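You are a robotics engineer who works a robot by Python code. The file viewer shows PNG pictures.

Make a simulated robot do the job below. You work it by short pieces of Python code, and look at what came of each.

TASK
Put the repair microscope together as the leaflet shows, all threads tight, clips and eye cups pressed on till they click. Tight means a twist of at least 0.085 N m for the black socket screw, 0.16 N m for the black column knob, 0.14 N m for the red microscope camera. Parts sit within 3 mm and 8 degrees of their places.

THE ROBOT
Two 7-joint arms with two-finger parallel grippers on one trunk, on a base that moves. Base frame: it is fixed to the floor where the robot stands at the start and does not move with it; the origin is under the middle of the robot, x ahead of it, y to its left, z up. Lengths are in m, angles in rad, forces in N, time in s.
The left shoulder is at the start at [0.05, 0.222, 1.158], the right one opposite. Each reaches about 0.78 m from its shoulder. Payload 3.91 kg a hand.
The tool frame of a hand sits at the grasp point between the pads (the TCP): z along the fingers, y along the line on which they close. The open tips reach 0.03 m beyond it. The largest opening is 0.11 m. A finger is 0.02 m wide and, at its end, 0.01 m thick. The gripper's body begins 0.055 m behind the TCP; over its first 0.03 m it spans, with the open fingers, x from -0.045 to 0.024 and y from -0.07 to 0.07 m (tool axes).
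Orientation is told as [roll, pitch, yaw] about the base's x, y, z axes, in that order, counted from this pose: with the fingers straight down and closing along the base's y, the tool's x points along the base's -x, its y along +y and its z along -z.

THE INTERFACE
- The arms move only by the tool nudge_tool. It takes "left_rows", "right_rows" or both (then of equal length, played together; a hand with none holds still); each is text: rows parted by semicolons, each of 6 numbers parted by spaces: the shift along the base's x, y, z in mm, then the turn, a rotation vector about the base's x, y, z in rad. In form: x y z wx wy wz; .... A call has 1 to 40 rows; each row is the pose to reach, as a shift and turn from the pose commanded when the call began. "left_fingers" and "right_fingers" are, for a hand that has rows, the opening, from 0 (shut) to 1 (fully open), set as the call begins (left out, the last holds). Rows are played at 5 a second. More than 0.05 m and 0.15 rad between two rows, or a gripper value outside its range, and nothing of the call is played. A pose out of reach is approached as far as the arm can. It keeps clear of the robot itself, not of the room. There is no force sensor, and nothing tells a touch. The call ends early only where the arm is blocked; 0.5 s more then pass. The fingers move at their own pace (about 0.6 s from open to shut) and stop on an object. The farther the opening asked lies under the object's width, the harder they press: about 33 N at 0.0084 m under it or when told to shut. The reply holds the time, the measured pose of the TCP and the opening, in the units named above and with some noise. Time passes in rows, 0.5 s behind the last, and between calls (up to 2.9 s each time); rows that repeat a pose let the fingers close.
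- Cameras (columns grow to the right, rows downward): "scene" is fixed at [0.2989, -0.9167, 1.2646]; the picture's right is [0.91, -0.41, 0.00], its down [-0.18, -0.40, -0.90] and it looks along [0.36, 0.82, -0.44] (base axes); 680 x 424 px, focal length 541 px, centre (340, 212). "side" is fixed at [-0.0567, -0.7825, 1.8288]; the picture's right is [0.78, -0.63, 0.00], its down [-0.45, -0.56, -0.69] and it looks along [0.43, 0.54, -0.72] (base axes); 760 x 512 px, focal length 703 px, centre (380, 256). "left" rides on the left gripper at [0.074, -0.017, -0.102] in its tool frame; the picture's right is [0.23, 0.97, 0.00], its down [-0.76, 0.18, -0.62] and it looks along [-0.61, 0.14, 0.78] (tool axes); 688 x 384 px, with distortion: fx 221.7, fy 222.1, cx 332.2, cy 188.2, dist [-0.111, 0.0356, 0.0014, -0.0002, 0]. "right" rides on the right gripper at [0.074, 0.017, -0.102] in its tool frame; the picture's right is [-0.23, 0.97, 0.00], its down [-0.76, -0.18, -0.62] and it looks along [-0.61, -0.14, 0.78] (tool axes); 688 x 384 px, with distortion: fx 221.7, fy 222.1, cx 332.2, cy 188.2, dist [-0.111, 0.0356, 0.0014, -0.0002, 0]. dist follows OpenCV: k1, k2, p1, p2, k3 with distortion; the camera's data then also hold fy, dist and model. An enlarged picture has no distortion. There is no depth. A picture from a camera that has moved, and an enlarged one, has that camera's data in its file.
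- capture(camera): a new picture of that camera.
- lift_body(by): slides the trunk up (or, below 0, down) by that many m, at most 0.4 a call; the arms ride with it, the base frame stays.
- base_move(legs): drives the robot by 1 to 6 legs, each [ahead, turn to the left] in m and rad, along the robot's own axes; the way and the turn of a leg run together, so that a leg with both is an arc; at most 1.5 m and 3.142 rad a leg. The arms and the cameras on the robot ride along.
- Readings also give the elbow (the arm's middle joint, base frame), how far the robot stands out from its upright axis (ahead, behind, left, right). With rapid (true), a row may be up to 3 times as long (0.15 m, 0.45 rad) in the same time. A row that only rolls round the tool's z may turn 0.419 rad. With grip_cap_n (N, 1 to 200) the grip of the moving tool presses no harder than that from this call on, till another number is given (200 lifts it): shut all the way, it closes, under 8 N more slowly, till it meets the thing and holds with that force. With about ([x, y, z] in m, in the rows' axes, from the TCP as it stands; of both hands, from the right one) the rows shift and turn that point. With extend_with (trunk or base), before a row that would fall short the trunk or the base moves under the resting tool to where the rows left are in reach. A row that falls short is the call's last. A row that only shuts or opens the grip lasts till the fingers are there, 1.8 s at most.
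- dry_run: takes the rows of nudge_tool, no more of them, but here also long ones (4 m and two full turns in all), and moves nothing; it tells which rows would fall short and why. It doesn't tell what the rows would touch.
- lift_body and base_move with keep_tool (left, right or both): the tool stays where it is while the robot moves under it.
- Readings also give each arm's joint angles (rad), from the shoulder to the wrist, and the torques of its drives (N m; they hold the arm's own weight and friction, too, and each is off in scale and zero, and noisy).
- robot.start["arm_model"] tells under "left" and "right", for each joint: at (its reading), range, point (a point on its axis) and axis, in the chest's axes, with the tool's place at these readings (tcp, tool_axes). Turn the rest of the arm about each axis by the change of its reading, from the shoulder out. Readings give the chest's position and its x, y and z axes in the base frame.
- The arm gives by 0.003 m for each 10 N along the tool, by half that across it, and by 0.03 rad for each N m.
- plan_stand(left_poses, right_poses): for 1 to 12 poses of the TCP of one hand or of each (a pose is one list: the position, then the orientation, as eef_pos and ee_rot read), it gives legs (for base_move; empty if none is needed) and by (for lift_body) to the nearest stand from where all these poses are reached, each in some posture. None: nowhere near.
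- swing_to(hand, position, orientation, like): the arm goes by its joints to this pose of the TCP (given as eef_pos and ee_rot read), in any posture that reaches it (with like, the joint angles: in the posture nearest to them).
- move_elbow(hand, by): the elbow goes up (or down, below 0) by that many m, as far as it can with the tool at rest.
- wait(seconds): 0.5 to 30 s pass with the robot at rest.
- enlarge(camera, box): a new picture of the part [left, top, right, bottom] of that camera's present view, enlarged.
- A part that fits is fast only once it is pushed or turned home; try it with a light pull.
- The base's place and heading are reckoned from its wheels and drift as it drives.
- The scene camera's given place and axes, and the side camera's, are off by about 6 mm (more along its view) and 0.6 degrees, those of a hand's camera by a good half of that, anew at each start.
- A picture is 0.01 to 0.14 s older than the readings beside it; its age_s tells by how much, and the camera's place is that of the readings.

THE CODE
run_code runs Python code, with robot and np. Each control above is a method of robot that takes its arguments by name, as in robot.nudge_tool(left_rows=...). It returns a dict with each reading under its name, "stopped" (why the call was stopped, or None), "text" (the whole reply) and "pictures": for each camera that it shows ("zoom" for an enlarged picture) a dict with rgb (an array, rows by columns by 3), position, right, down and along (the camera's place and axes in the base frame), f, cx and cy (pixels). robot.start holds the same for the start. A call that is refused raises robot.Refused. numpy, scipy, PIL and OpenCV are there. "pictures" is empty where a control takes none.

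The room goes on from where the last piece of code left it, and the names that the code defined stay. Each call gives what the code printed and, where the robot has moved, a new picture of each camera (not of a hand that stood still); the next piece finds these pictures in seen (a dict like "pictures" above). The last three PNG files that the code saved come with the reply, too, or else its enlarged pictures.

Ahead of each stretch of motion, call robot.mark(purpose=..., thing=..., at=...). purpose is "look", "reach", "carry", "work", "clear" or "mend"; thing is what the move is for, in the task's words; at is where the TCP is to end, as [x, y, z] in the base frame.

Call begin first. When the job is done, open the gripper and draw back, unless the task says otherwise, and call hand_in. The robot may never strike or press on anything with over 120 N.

Request:
begin()

```text
The code runs in /workdir/runs/start0.
time_s: 0.0
left_eef_pos: [0.3258, 0.1002, 1.054]
left_ee_rot: [-0.001, 0.0, 0.001]
left_opening: 0.1102
left_joint angles: [1.611, 0.62, -1.288, 2.149, -1.374, 1.806, -1.583]
left_joint torques: [10.32, -0.61, 5.51, -0.88, 0.11, 0.07, 0.03]
left_elbow: [0.3032, 0.3778, 1.1746]
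right_eef_pos: [0.3482, -0.2014, 0.9996]
right_ee_rot: [0.002, -0.002, -0.001]
right_opening: 0.1097
right_joint angles: [1.424, 0.986, -1.283, 2.201, -1.538, 1.752, -1.936]
right_joint torques: [7.96, 1.07, 5.75, 0.78, 0.16, -0.01, 0.08]
right_elbow: [0.2311, -0.4615, 1.137]
trunk travel left (down, up): [-0.4, 0.082]
robot x, y, heading: [-0.0017, 0.0003, 0.003]
stands out: [0.394, 0.293, 0.444, 0.524]
chest position: [-0.0002, 0.0001, 1.1582]
chest axes: [[1.0, 0.0, 0.0], [0.0, 1.0, 0.0], [0.0, 0.0, 1.0]]
at 0 s; pictures: scene, right, left, side
```

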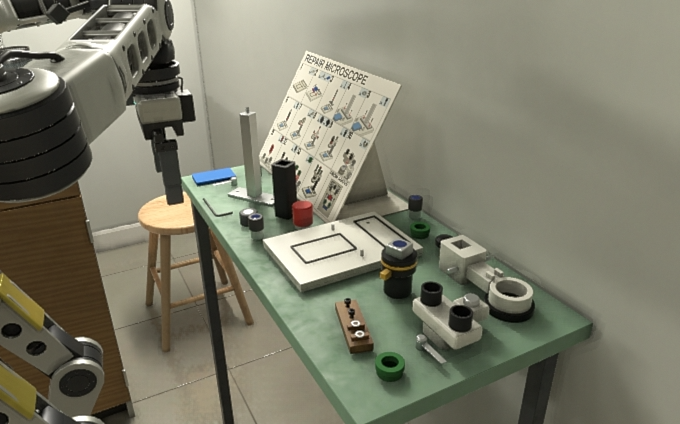

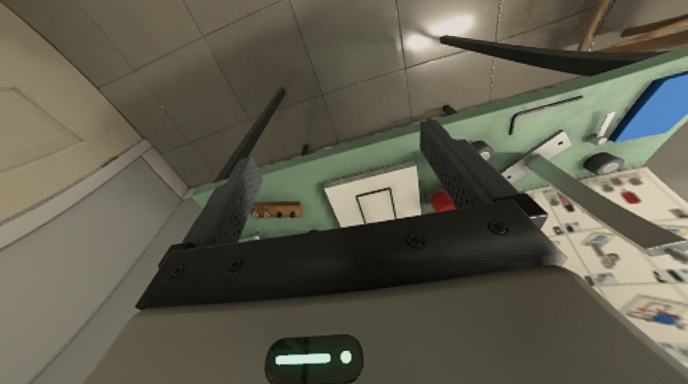

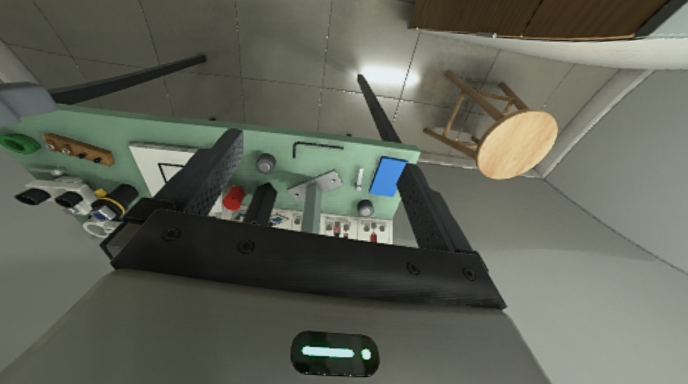

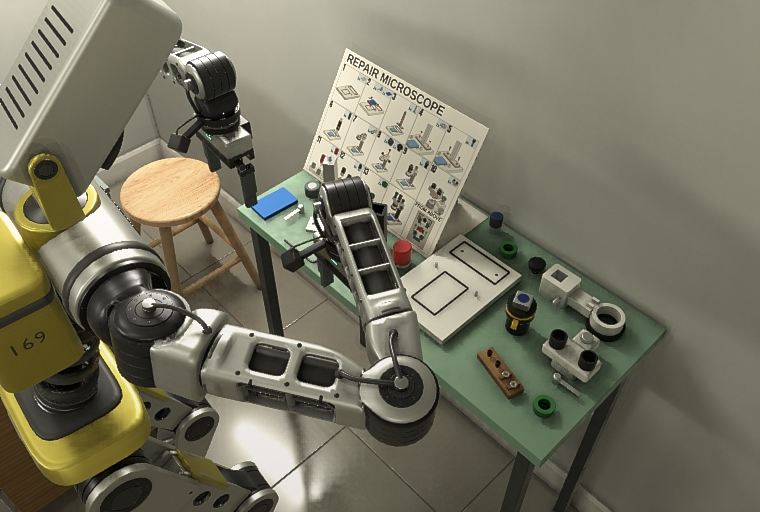

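```python
from PIL import Image
import json
print(robot.start.keys())
print(robot.start['arm_model'])
def zoom(cam, box, name=None):
    r = robot.enlarge(camera=cam, box=box)
    p = r['pictures']['zoom']
    if name: Image.fromarray(p['rgb']).save(name)
    return p
z1=zoom('side',[300,40,500,260],'a.png')
z2=zoom('scene',[255,45,410,225],'b.png')
print(z1['rgb'].shape, z2['rgb'].shape, {k:v for k,v in z1.items() if k!='rgb'})
```

```text
dict_keys(['stopped', 'text', 'time_s', 'left_eef_pos', 'left_ee_rot', 'left_opening', 'left_joint angles', 'left_joint torques', 'left_elbow', 'right_eef_pos', 'right_ee_rot', 'right_opening', 'right_joint angles', 'right_joint torques', 'right_elbow', 'trunk travel left (down, up)', 'robot x, y, heading', 'stands out', 'chest position', 'chest axes', 'pictures', 'arm_model'])
{'left': {'at': [1.61059, 0.61872, -1.28788, 2.1485, -1.37305, 1.80676, -1.58249], 'range': [[-1.15192, 2.96706], [-0.40143, 2.56563], [-2.56563, 2.56563], [0.03491, 2.51327], [-2.86234, 2.86234], [-2.00713, 2.00713], [-3.00197, 3.00197]], 'point': [[0.05, 0.1578, 0.0], [0.05, 0.2222, 0.0], [0.1227, 0.274, 0.0029], [0.3031, 0.3792, 0.0157], [0.3239, 0.2908, 0.0411], [0.3263, 0.1004, 0.0871], [0.3263, 0.1004, 0.0321]], 'axis': [[0.0, -1.0, 0.0], [-0.0399, 0.0, 0.9992], [-0.8139, -0.58, -0.0325], [0.2001, -0.2274, -0.953], [-0.0124, 0.972, -0.2346], [0.9999, 0.0129, 0.0008], [-0.0008, 0.0007, 1.0]], 'slides': [False, False, False, False, False, False, False], 'tcp': [0.3264, 0.1003, -0.1029], 'tool_axes': [[-1.0, -0.0012, -0.0008], [-0.0012, 1.0, -0.0007], [0.0008, -0.0007, -1.0]]}, 'right': {'at': [1.42471, 0.98594, -1.28229, 2.20016, -1.53694, 1.75179, -1.93557], 'range': [[-1.15192, 2.96706], [-0.40143, 2.56563], [-2.56563, 2.56563], [0.03491, 2.51327], [-2.86234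, 2.86234], [-2.00713, 2.00713], [-3.00197, 3.00197]], 'point': [[0.05, -0.1578, 0.0], [0.05, -0.2222, 0.0], [0.0988, -0.2967, -0.0072], [0.2292, -0.4598, -0.0206], [0.2802, -0.3824, -0.0033], [0.349, -0.2025, 0.0321], [0.349, -0.2024, -0.0229]], 'axis': [[0.0, -1.0, 0.0], [-0.1455, 0.0, -0.9894], [0.5462, -0.8338, -0.0803], [-0.0952, -0.1571, 0.983], [0.3514, 0.9186, 0.1808], [-0.9341, 0.3571, 0.001], [-0.0006, 0.0012, -1.0]], 'slides': [False, False, False, False, False, False, False], 'tcp': [0.3489, -0.2023, -0.1579], 'tool_axes': [[-1.0, 0.0003, 0.0006], [0.0003, 1.0, 0.0012], [-0.0006, 0.0012, -1.0]]}}
(512, 760, 3) (424, 680, 3) {'position': array([-0.0567, -0.7825,  1.8288]), 'right': array([ 0.7788, -0.6273,  0.    ]), 'down': array([-0.4537, -0.5633, -0.6905]), 'along': array([ 0.4331,  0.5378, -0.7233]), 'f': 1636.9, 'cx': 333.5, 'cy': 502.7, 'age_s': 0.037}
at 0 s; pictures: a.png, b.png
```

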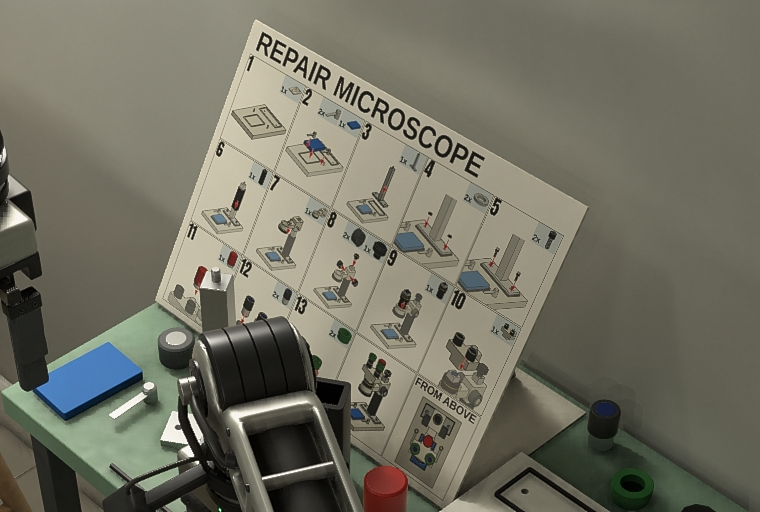

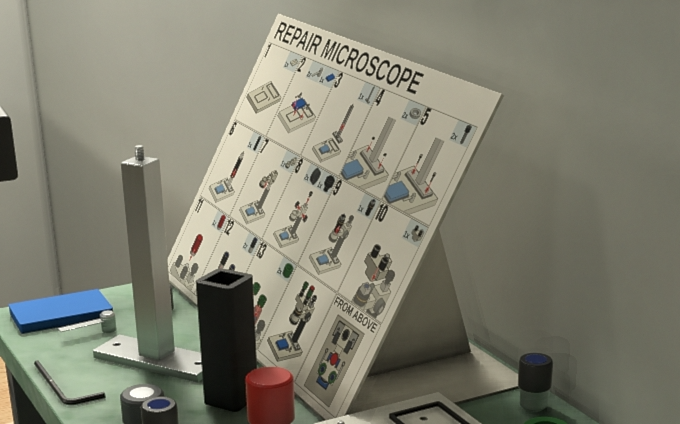

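```python
import cv2
def cam_of(p): return {k:p[k] for k in ('position','right','down','along','f','cx','cy')}
def ray(p,u,v):
    d=np.array(p['right'])*(u-p['cx'])/p['f']+np.array(p['down'])*(v-p['cy'])/p['f']+np.array(p['along'])
    return np.array(p['position']),d/np.linalg.norm(d)
def proj(p,X):
    X=np.asarray(X,float)-np.array(p['position'])
    z=X@np.array(p['along'])
    return np.stack([p['cx']+p['f']*(X@np.array(p['right']))/z,p['cy']+p['f']*(X@np.array(p['down']))/z],-1)
def tri(obs):
    A=np.zeros((3,3));b=np.zeros(3)
    for p,u,v in obs:
        o,d=ray(p,u,v);M=np.eye(3)-np.outer(d,d);A+=M;b+=M@o
    X=np.linalg.solve(A,b)
    return X,[np.round(proj(p,X)-[u,v],1).tolist() for p,u,v in obs]
def onz(p,u,v,z):
    o,d=ray(p,u,v);return o+d*(z-o[2])/d[2]
print(tri([(z1,255,19),(z2,279,14)]))
print(tri([(z1,587,207),(z2,501,93)]))
print(tri([(z1,155,300),(z2,167,275)]))
print(tri([(z1,452,506),(z2,332,417)]))
S0=robot.start['pictures']
print({k:v for k,v in S0['left'].items() if k!='rgb'})
```

```text
(array([0.76611334, 0.34813023, 1.03217581]), [[5.8, -5.2], [-6.0, 4.2]])
(array([ 0.79356627, -0.06281025,  1.03579457]), [[6.1, -4.4], [-6.8, 4.4]])
(array([0.62774127, 0.34817237, 0.76647818]), [[6.1, -6.6], [-7.0, 5.2]])
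(array([ 0.64431485, -0.08130246,  0.79621752]), [[3.1, -3.3], [-4.1, 3.2]])
{'position': array([0.2512, 0.0837, 1.1577]), 'right': array([-0.2299,  0.9733, -0.0022]), 'down': array([0.7604, 0.181 , 0.6237]), 'along': array([ 0.6073,  0.1417, -0.7817]), 'f': 221.7, 'cx': 332.2, 'cy': 188.2, 'fy': 222.1, 'dist': array([-0.111 ,  0.0356,  0.0014, -0.0002,  0.    ]), 'model': 'radial', 'age_s': 0.028}
at 0 s; pictures: none, as the robot has not moved
```

```python
def mosaic(cam, box, s=6):
    P=S0[cam]; H,W=P['rgb'].shape[:2]
    l,t,r,b=box
    out=np.zeros(((b-t)*s,(r-l)*s,3),np.float32); wt=np.zeros(out.shape[:2],np.float32)
    w=W/s;h=H/s
    xs=np.arange(l,r,w*0.9);ys=np.arange(t,b,h*0.9)
    for x in xs:
        for y in ys:
            x0=min(x,W-w);y0=min(y,H-h)
            p=robot.enlarge(camera=cam,box=[float(x0),float(y0),float(x0+w),float(y0+h)])['pictures']['zoom']
            k=p['f']/P['f']
            # zoom pixel u' = k*(u-cx)+cx'
            # out pixel U=(u-l)*s
            M=np.array([[s/k,0,(P['cx']-l)*s-s/k*p['cx']],[0,s/k,(P['cy']-t)*s-s/k*p['cy']]])
            im=cv2.warpAffine(p['rgb'].astype(np.float32),M,(out.shape[1],out.shape[0]))
            m=cv2.warpAffine(np.ones(p['rgb'].shape[:2],np.float32),M,(out.shape[1],out.shape[0]))
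            out+=im;wt+=m
    img=(out/np.maximum(wt,1e-3)[...,None]).clip(0,255).astype(np.uint8)
    c=dict(position=np.array(p['position']),right=np.array(p['right']),down=np.array(p['down']),along=np.array(p['along']),f=P['f']*s,cx=(P['cx']-l)*s,cy=(P['cy']-t)*s,rgb=img)
    return c
m1=mosaic('side',[295,40,500,265]); m2=mosaic('scene',[250,45,410,230])
def rect(m,z,cs,W=1500,H=1140):
    pts=[]
    for u,v in cs:
        o,d=ray(z,u,v); pts.append(proj(m,o+d))
    Hm=cv2.getPerspectiveTransform(np.float32(pts),np.float32([[0,0],[W,0],[W,H],[0,H]]))
    return cv2.warpPerspective(m['rgb'],Hm,(W,H),flags=cv2.INTER_CUBIC)
L1=rect(m1,z1,[(255,19),(587,207),(452,506),(155,300)])
L2=rect(m2,z2,[(279,14),(501,93),(332,417),(167,275)])
Image.fromarray(L1).save('a.png');Image.fromarray(L2).save('b.png')
```

```text
at 0 s; pictures: a.png, b.png
```

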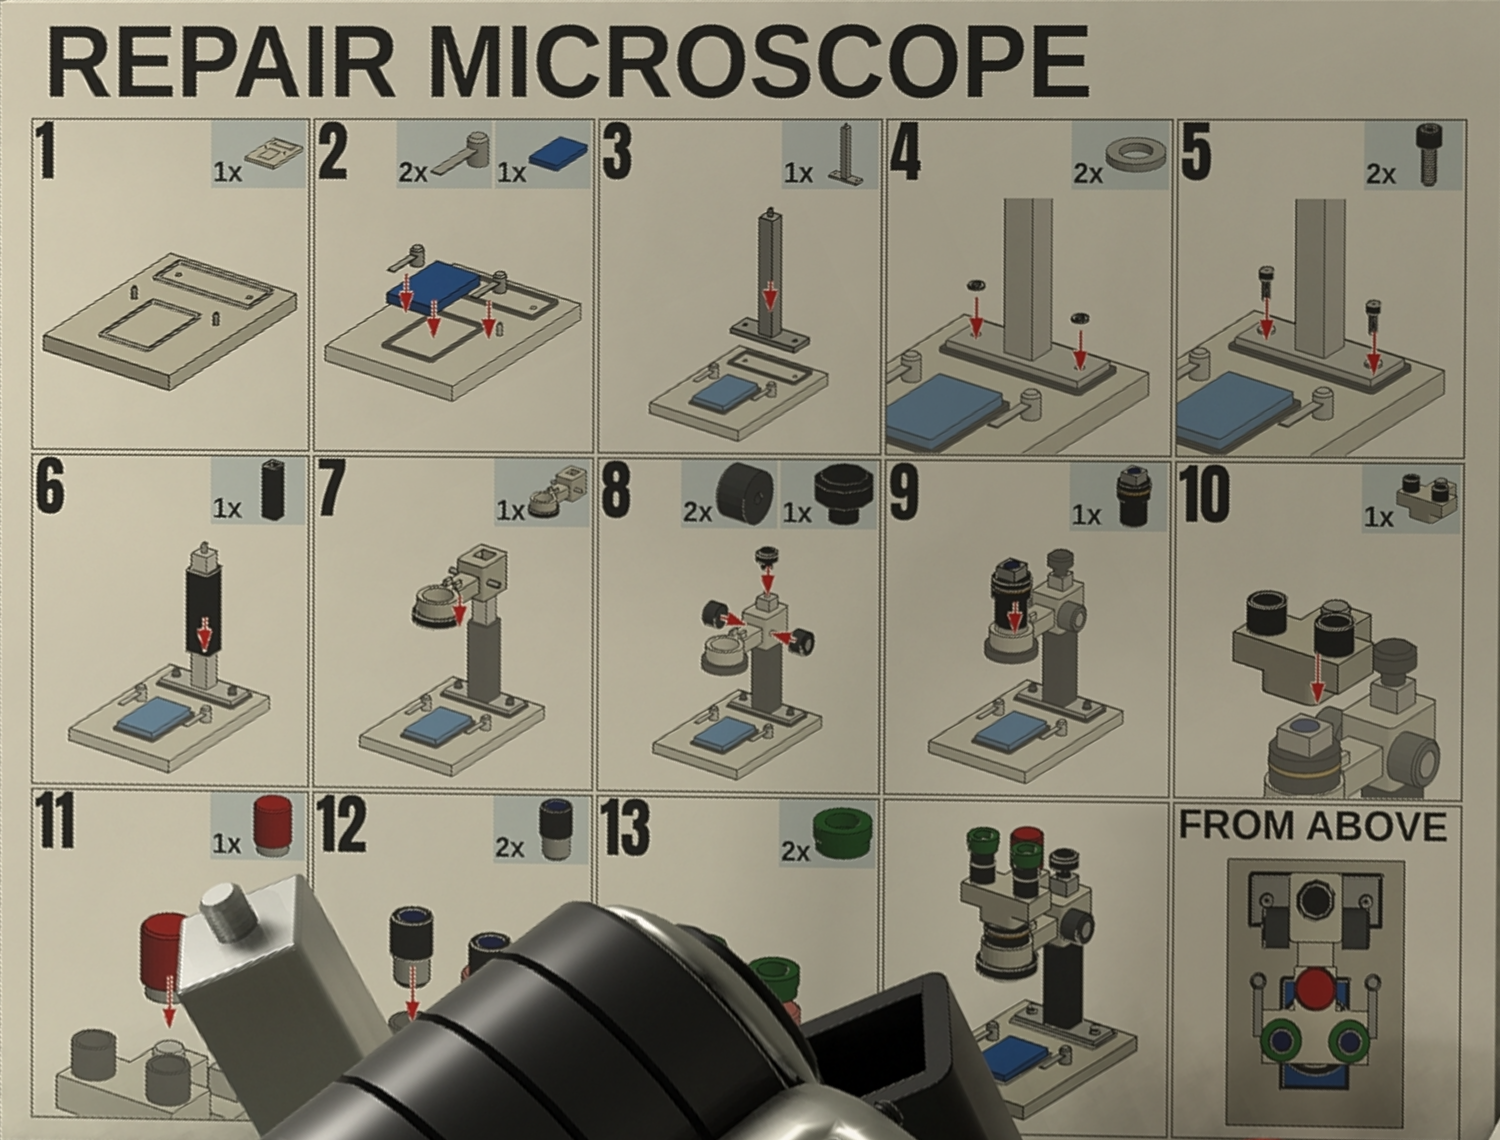

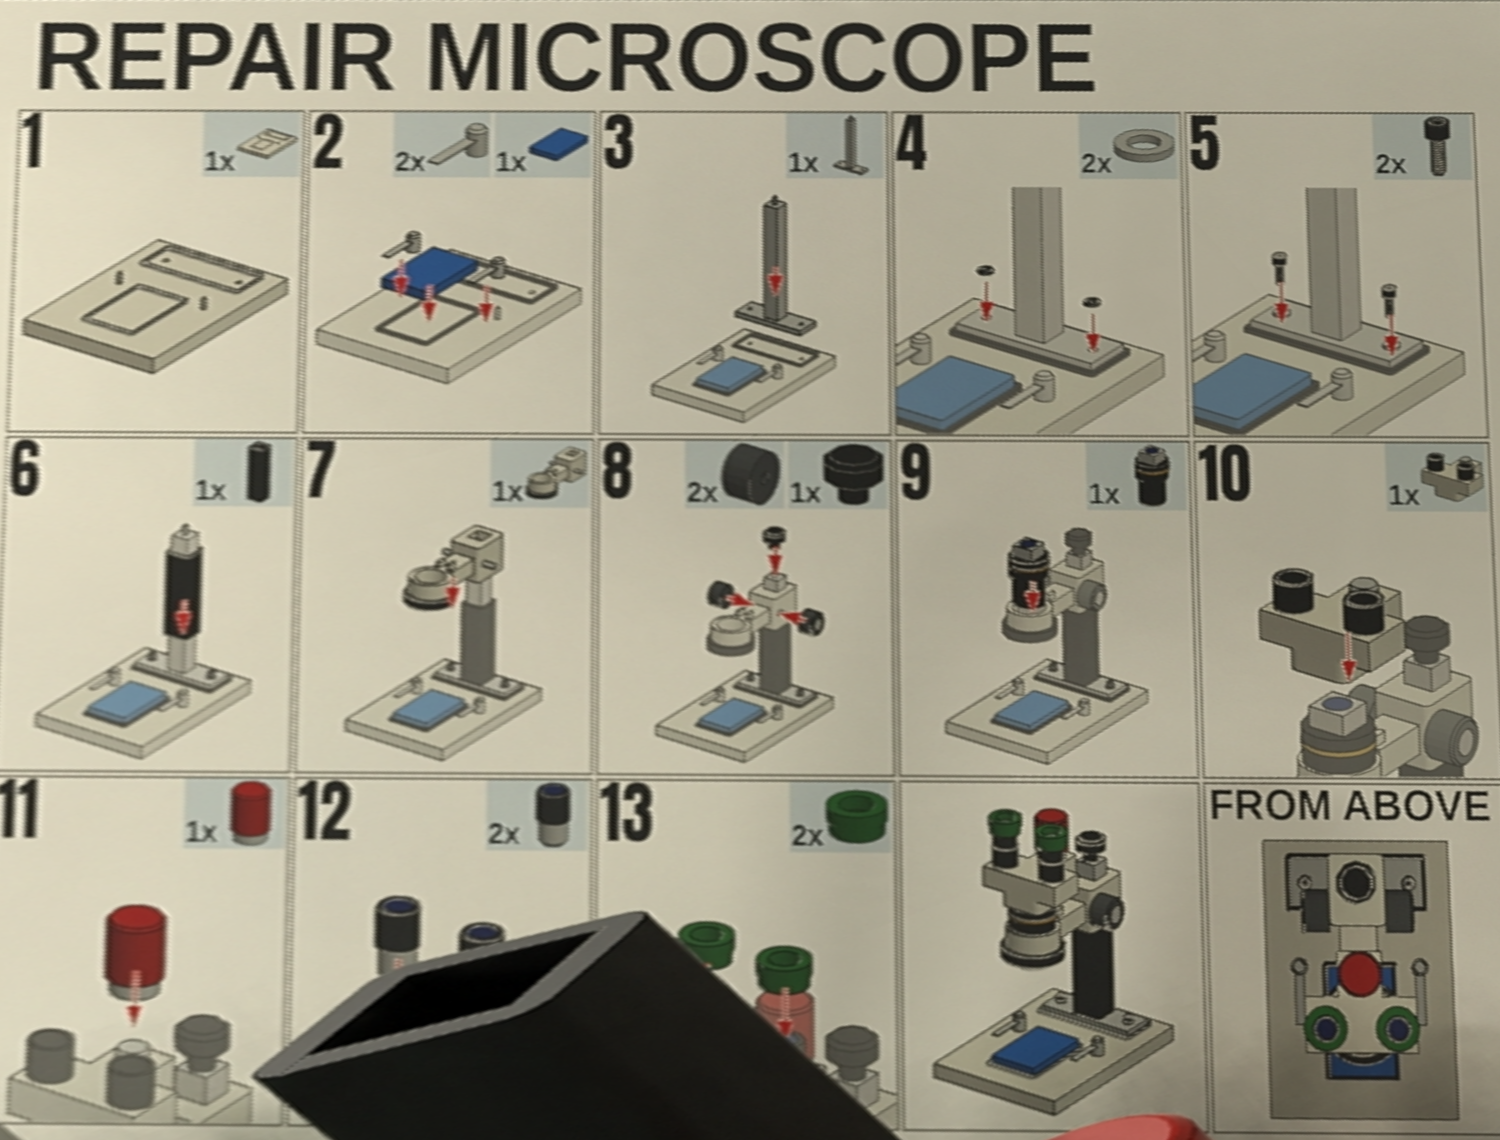

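```python
mS1=mosaic('scene',[175,95,345,260]); mS2=mosaic('scene',[320,185,545,390]); mD2=mosaic('side',[390,200,640,430])
Image.fromarray(mS1['rgb']).save('a.png');Image.fromarray(mS2['rgb']).save('b.png');Image.fromarray(mD2['rgb']).save('c.png')
```

```text
at 0 s; pictures: a.png, b.png, c.png
```

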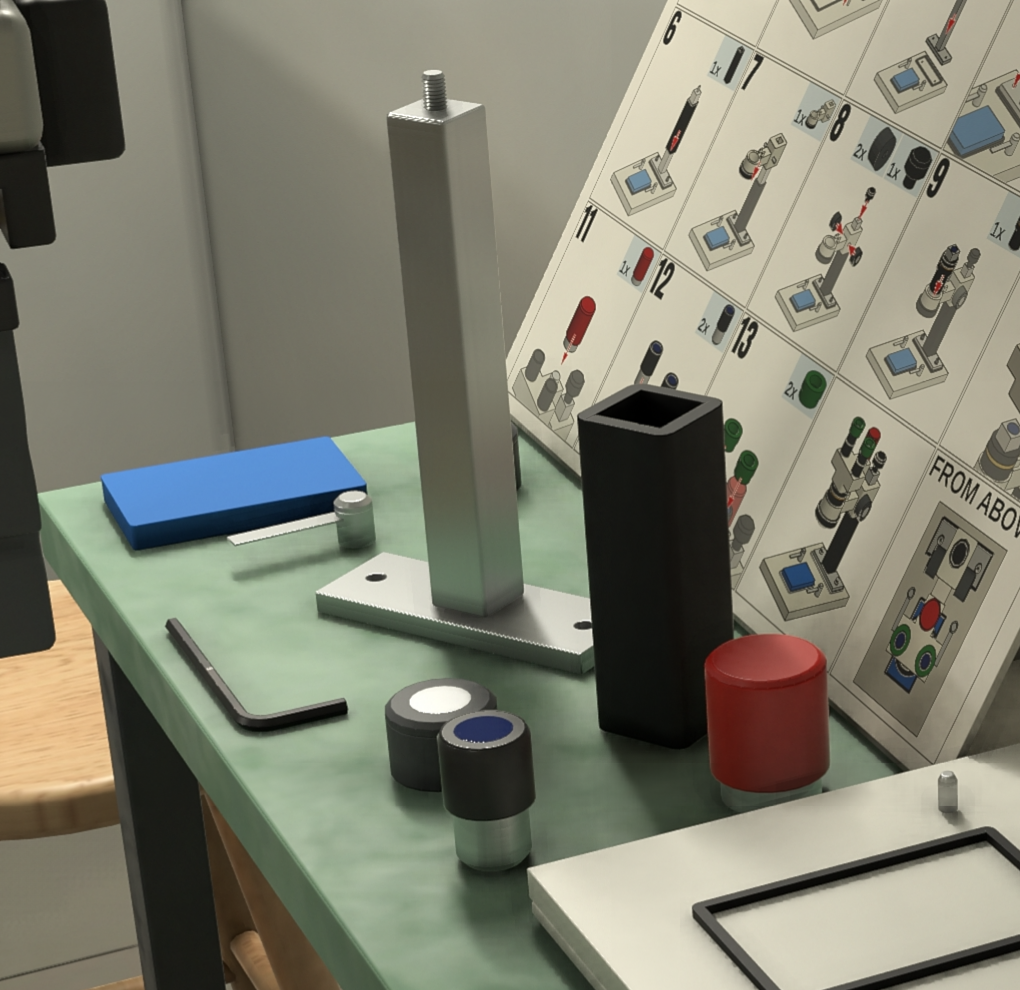

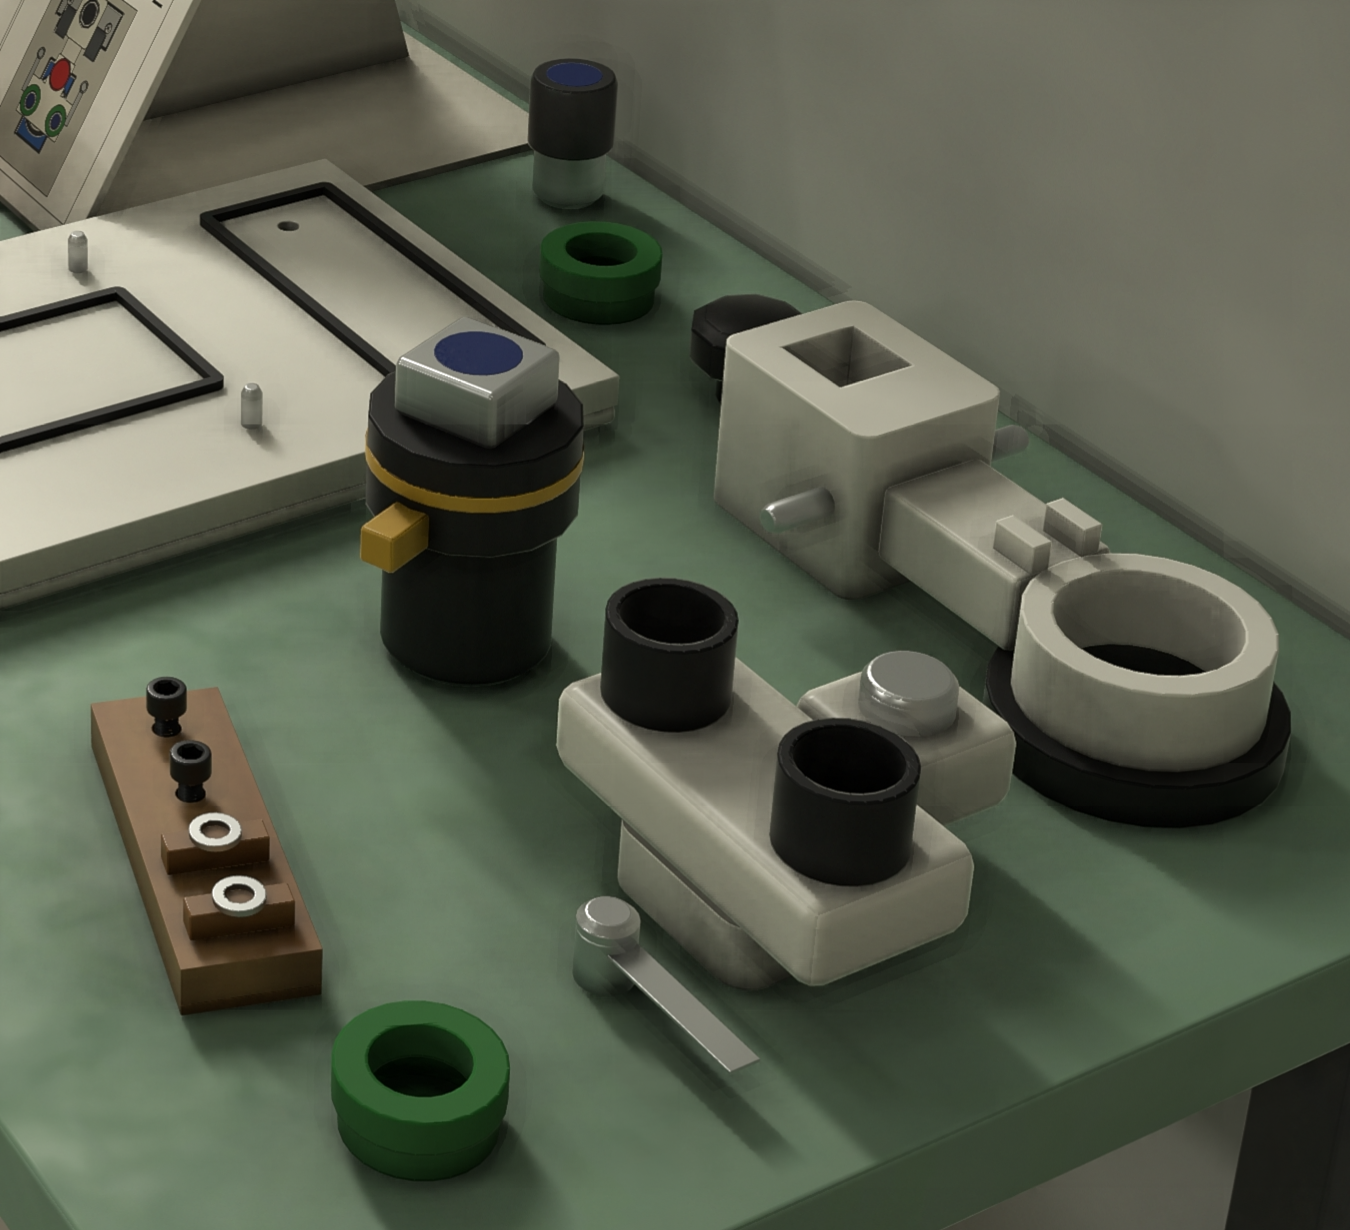

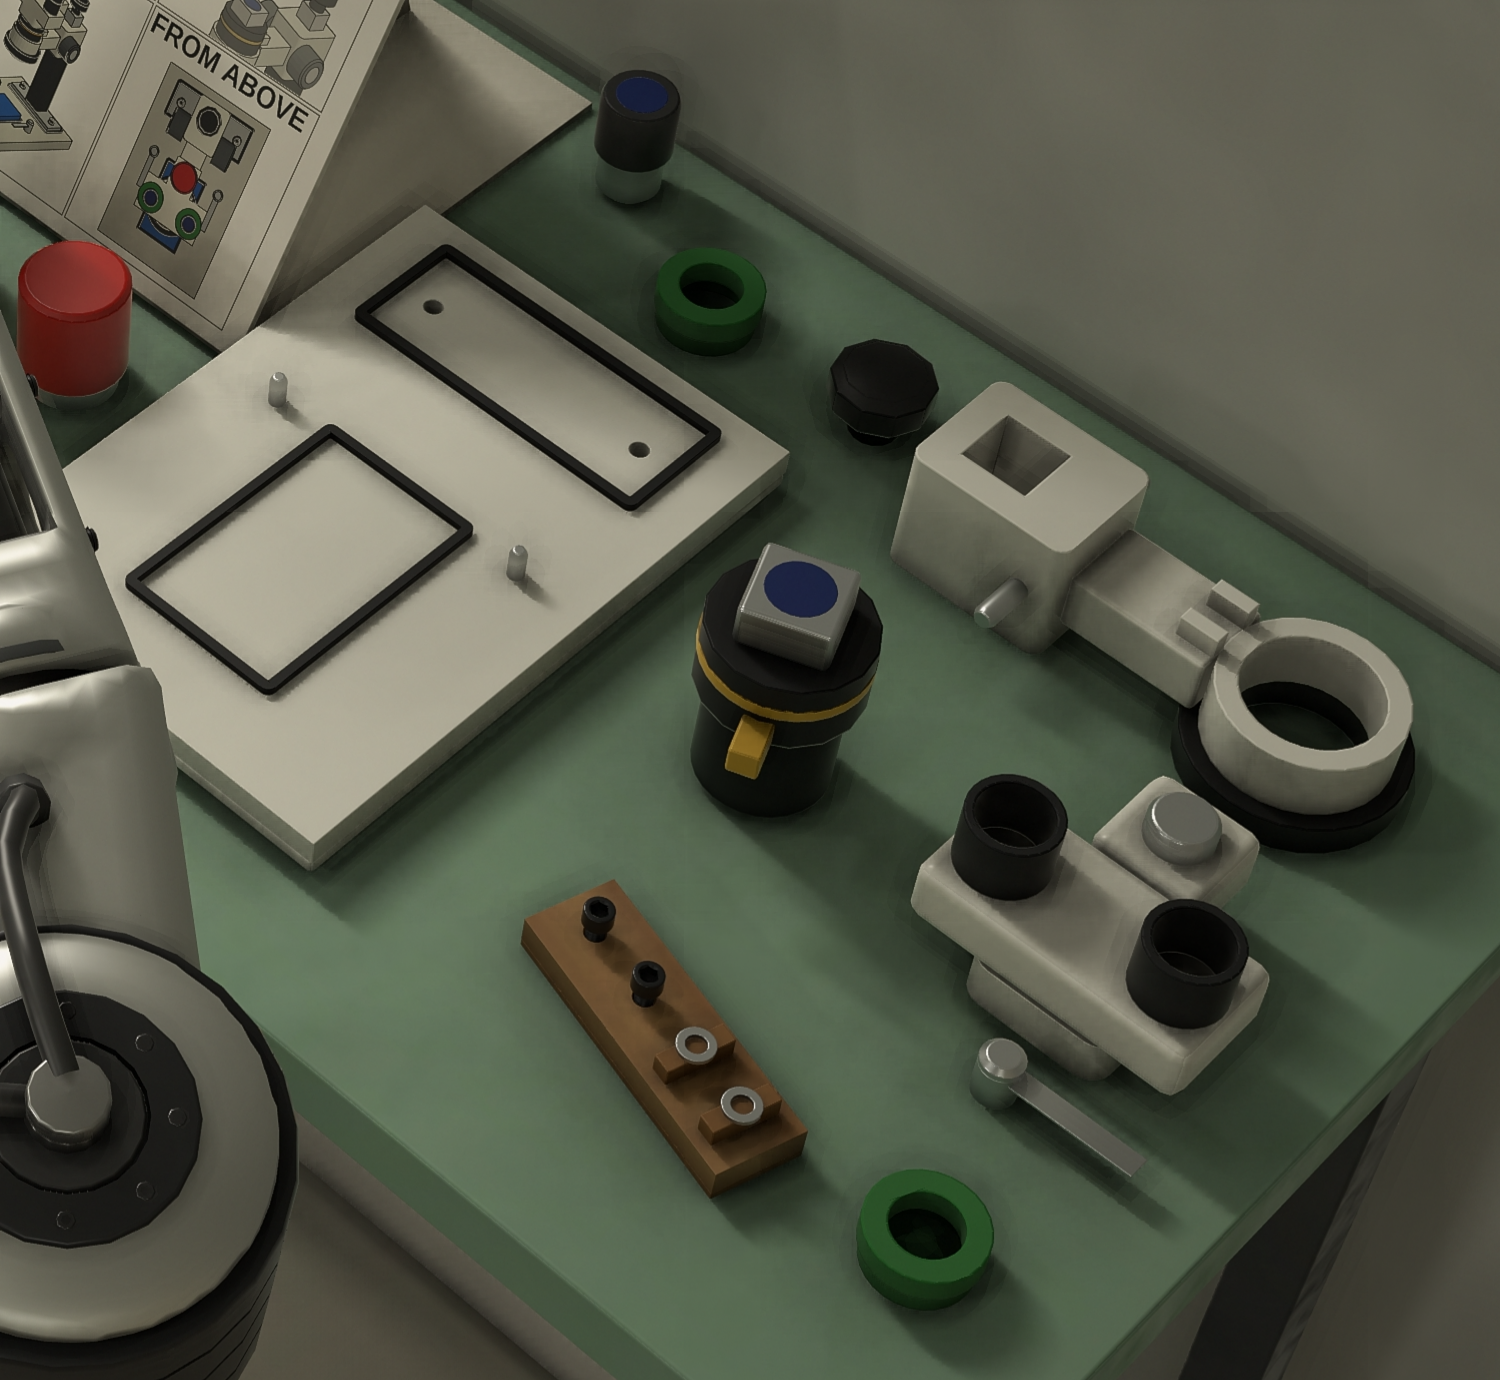

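```python
zl1=zoom('left',[215,120,425,240],'a.png')
zl2=zoom('left',[0,100,215,250],'b.png')
mD1=mosaic('side',[200,140,400,300]); Image.fromarray(mD1['rgb']).save('c.png')
for z in (zl1,zl2): print({k:v for k,v in z.items() if k!='rgb'})
```

```text
{'position': array([0.2512, 0.0837, 1.1577]), 'right': array([-0.2299,  0.9733, -0.0022]), 'down': array([0.7604, 0.181 , 0.6237]), 'along': array([ 0.6073,  0.1417, -0.7817]), 'f': 681.1, 'cx': 384.4, 'cy': 218.0, 'age_s': 0.028}
{'position': array([0.2512, 0.0837, 1.1577]), 'right': array([-0.2299,  0.9733, -0.0022]), 'down': array([0.7604, 0.181 , 0.6237]), 'along': array([ 0.6073,  0.1417, -0.7817]), 'f': 517.4, 'cx': 894.5, 'cy': 226.0, 'age_s': 0.028}
at 0 s; pictures: a.png, b.png, c.png
```

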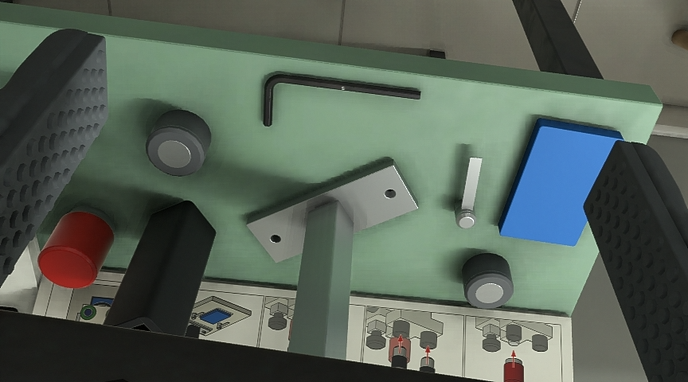

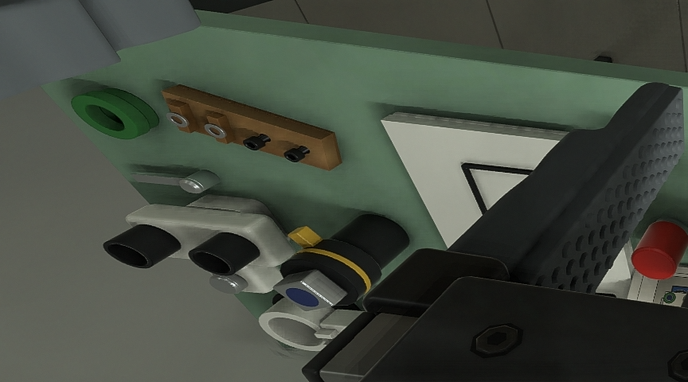

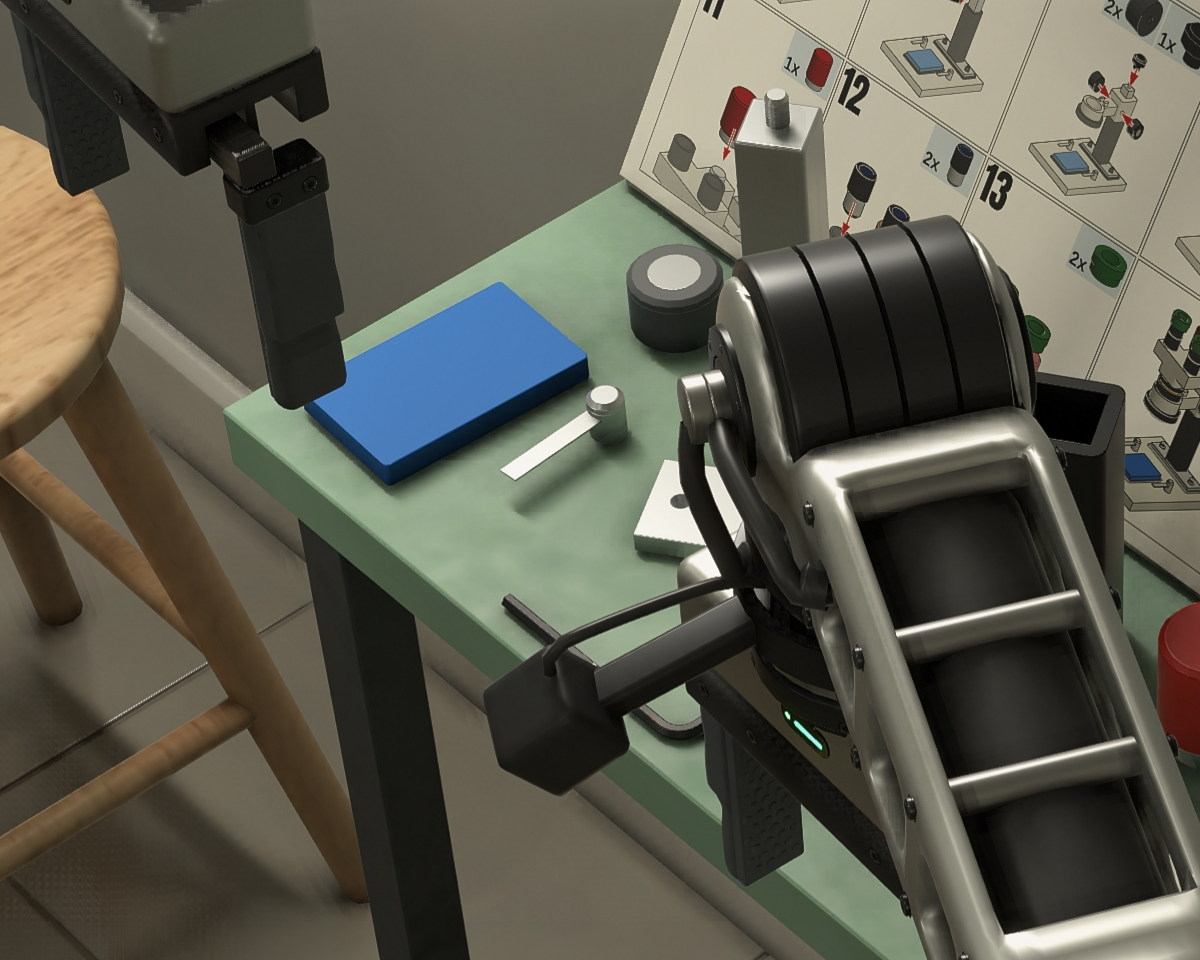

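```python
zr1=zoom('right',[230,120,470,250],'a.png')
zr2=zoom('right',[460,60,688,220],'b.png')
for z in (zr1,zr2): print({k:v for k,v in z.items() if k!='rgb'})
```

```text
{'position': array([ 0.2756, -0.1858,  1.1009]), 'right': array([0.2265, 0.974 , 0.0016]), 'down': array([ 0.7613, -0.1781,  0.6234]), 'along': array([ 0.6075, -0.14  , -0.7819]), 'f': 608.0, 'cx': 289.7, 'cy': 201.0, 'age_s': 0.025}
{'position': array([ 0.2756, -0.1858,  1.1009]), 'right': array([0.2265, 0.974 , 0.0016]), 'down': array([ 0.7613, -0.1781,  0.6234]), 'along': array([ 0.6075, -0.14  , -0.7819]), 'f': 484.5, 'cx': -203.7, 'cy': 307.3, 'age_s': 0.025}
at 0 s; pictures: a.png, b.png
```

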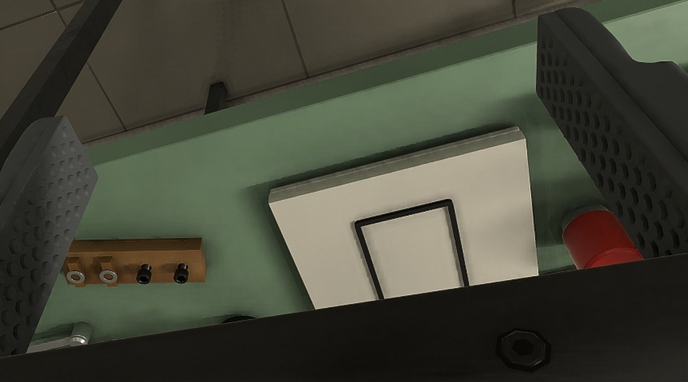

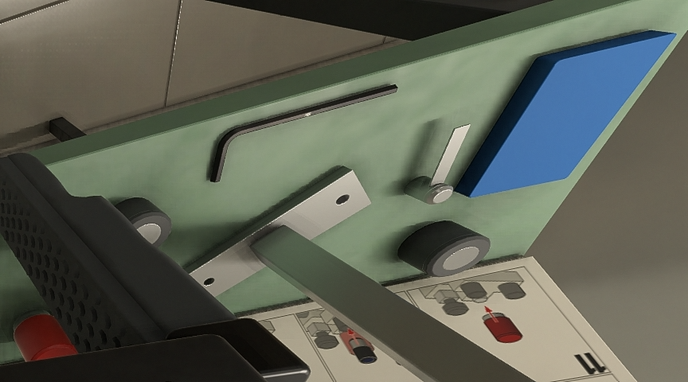

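```python
rs=[robot.capture(camera='left') for i in range(6)]
print(rs[0].keys()); print(rs[0]['text'])
for r in rs: print(r.get('left_eef_pos'), r.get('left_ee_rot'), r['pictures']['left']['position'], r['pictures']['left']['along'], r.get('time_s'))
r=robot.dry_run(left_rows='100 0 0 0 0 0'); print(r)
print([m for m in dir(robot) if not m.startswith('_')])
```

```text
dict_keys(['stopped', 'text', 'taken', 'pictures'])
taken
None None [0.2512 0.0837 1.1577] [ 0.6073  0.1417 -0.7817] None
None None [0.2512 0.0837 1.1577] [ 0.6073  0.1417 -0.7817] None
None None [0.2512 0.0837 1.1577] [ 0.6073  0.1417 -0.7817] None
None None [0.2512 0.0837 1.1577] [ 0.6073  0.1417 -0.7817] None
None None [0.2512 0.0837 1.1577] [ 0.6073  0.1417 -0.7817] None
None None [0.2512 0.0837 1.1577] [ 0.6073  0.1417 -0.7817] None
{'stopped': None, 'text': 'every row is in reach', 'every row is in reach': '', 'pictures': {}}
['Refused', 'start']
at 0 s; pictures: scene, side
```

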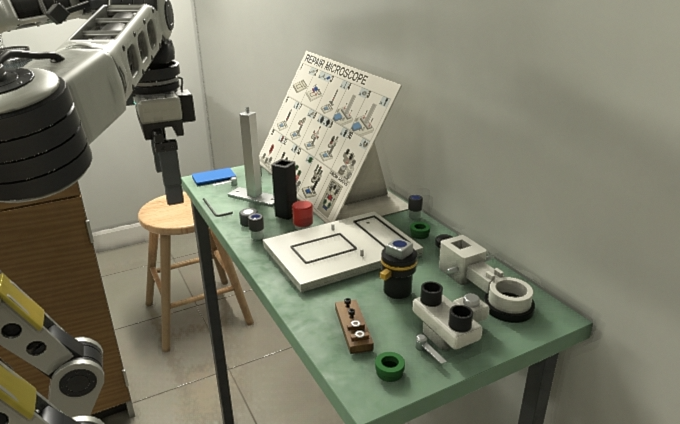

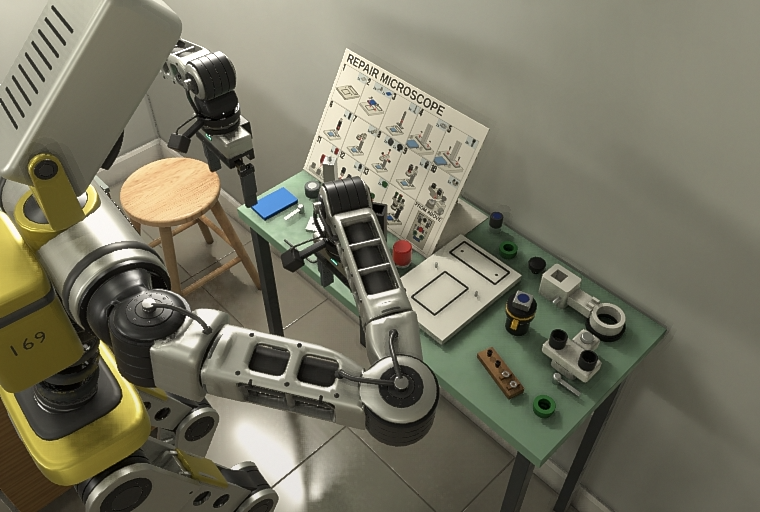

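```python
from scipy.spatial.transform import Rotation as Rot
from scipy.optimize import least_squares
mS3=mosaic('scene',[245,195,425,305])
views={'mS1':('scene',mS1),'mS2':('scene',mS2),'mS3':('scene',mS3),'mD1':('side',mD1),'mD2':('side',mD2),'zl1':('left',zl1),'zl2':('left',zl2),'zr1':('right',zr1),'zr2':('right',zr2),'z1':('side',z1),'z2':('scene',z2)}
Image.fromarray(mS3['rgb']).save('a.png')
def sheet(items,name,R=24,k=5,cols=6):
    tiles=[]
    for lab,img,u,v in items:
        M=np.array([[k,0,k*(R-u)],[0,k,k*(R-v)]],float)
        t=cv2.warpAffine(img,M,(2*R*k,2*R*k),flags=cv2.INTER_CUBIC)
        t=(255*(t/255.)**0.7).astype(np.uint8)
        c=R*k
        for a,b in (((c-12,c),(c-3,c)),((c+3,c),(c+12,c)),((c,c-12),(c,c-3)),((c,c+3),(c,c+12))): cv2.line(t,a,b,(255,0,0),1)
        cv2.putText(t,lab,(3,14),cv2.FONT_HERSHEY_SIMPLEX,0.45,(255,255,0),1)
        tiles.append(t)
    while len(tiles)%cols: tiles.append(np.zeros_like(tiles[0]))
    Image.fromarray(np.vstack([np.hstack(tiles[i:i+cols]) for i in range(0,len(tiles),cols)])).save(name)
obs={
'W1':[('mS2',238,895),('mD2',741,1105),('zl2',178,120),('zr1',76,276)],
'W2':[('mS2',214,831),('mD2',696,1044),('zl2',215,130),('zr1',108,276)],
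'bFR':[('mD2',314,843),('zl2',381,120),('zr1',269,203)],
'bFL':[('mS1',528,869),('zr1',526,139)],
'kA':[('mS1',440,699),('zl1',175,154)],
'kB':[('mD1',673,271),('zl1',489,293),('zr2',461,258)],
'clipL':[('mS1',353,497),('mD1',605,394),('zl1',467,219),('zr2',442,195)],
'hA':[('mS1',376,577),('mD1',680,500),('zl1',390,193),('zr2',342,199)],
'hB':[('mS1',583,625),('zl1',275,238),('zr2',208,281)],
'zl':[('mS2',478,353),('mD2',801,589),('zl2',302,297)],
'eye2':[('mS2',574,75),('mD2',642,94)],
'bhL':[('mS2',288,226),('mD2',433,307)],
'clipR':[('mS2',607,911),('mD2',1002,1053)],
'bBR':[('mS2',619,375),('mD2',790,453)],
'bBL':[('mS2',324,159),('mD2',425,205)],
'sq1':[('mS2',780,347),('mD2',961,456)],
'sq2':[('mS2',910,365),('mD2',1070,457)],
'stud':[('mS1',433,73),('mD1',776,94)],
}
items=[(n+' '+v,views[v][1]['rgb'],u,w) for n,o in obs.items() for v,u,w in o]
sheet(items[:24],'b.png');sheet(items[24:],'c.png')
```

```text
at 0 s; pictures: a.png, b.png, c.png
```

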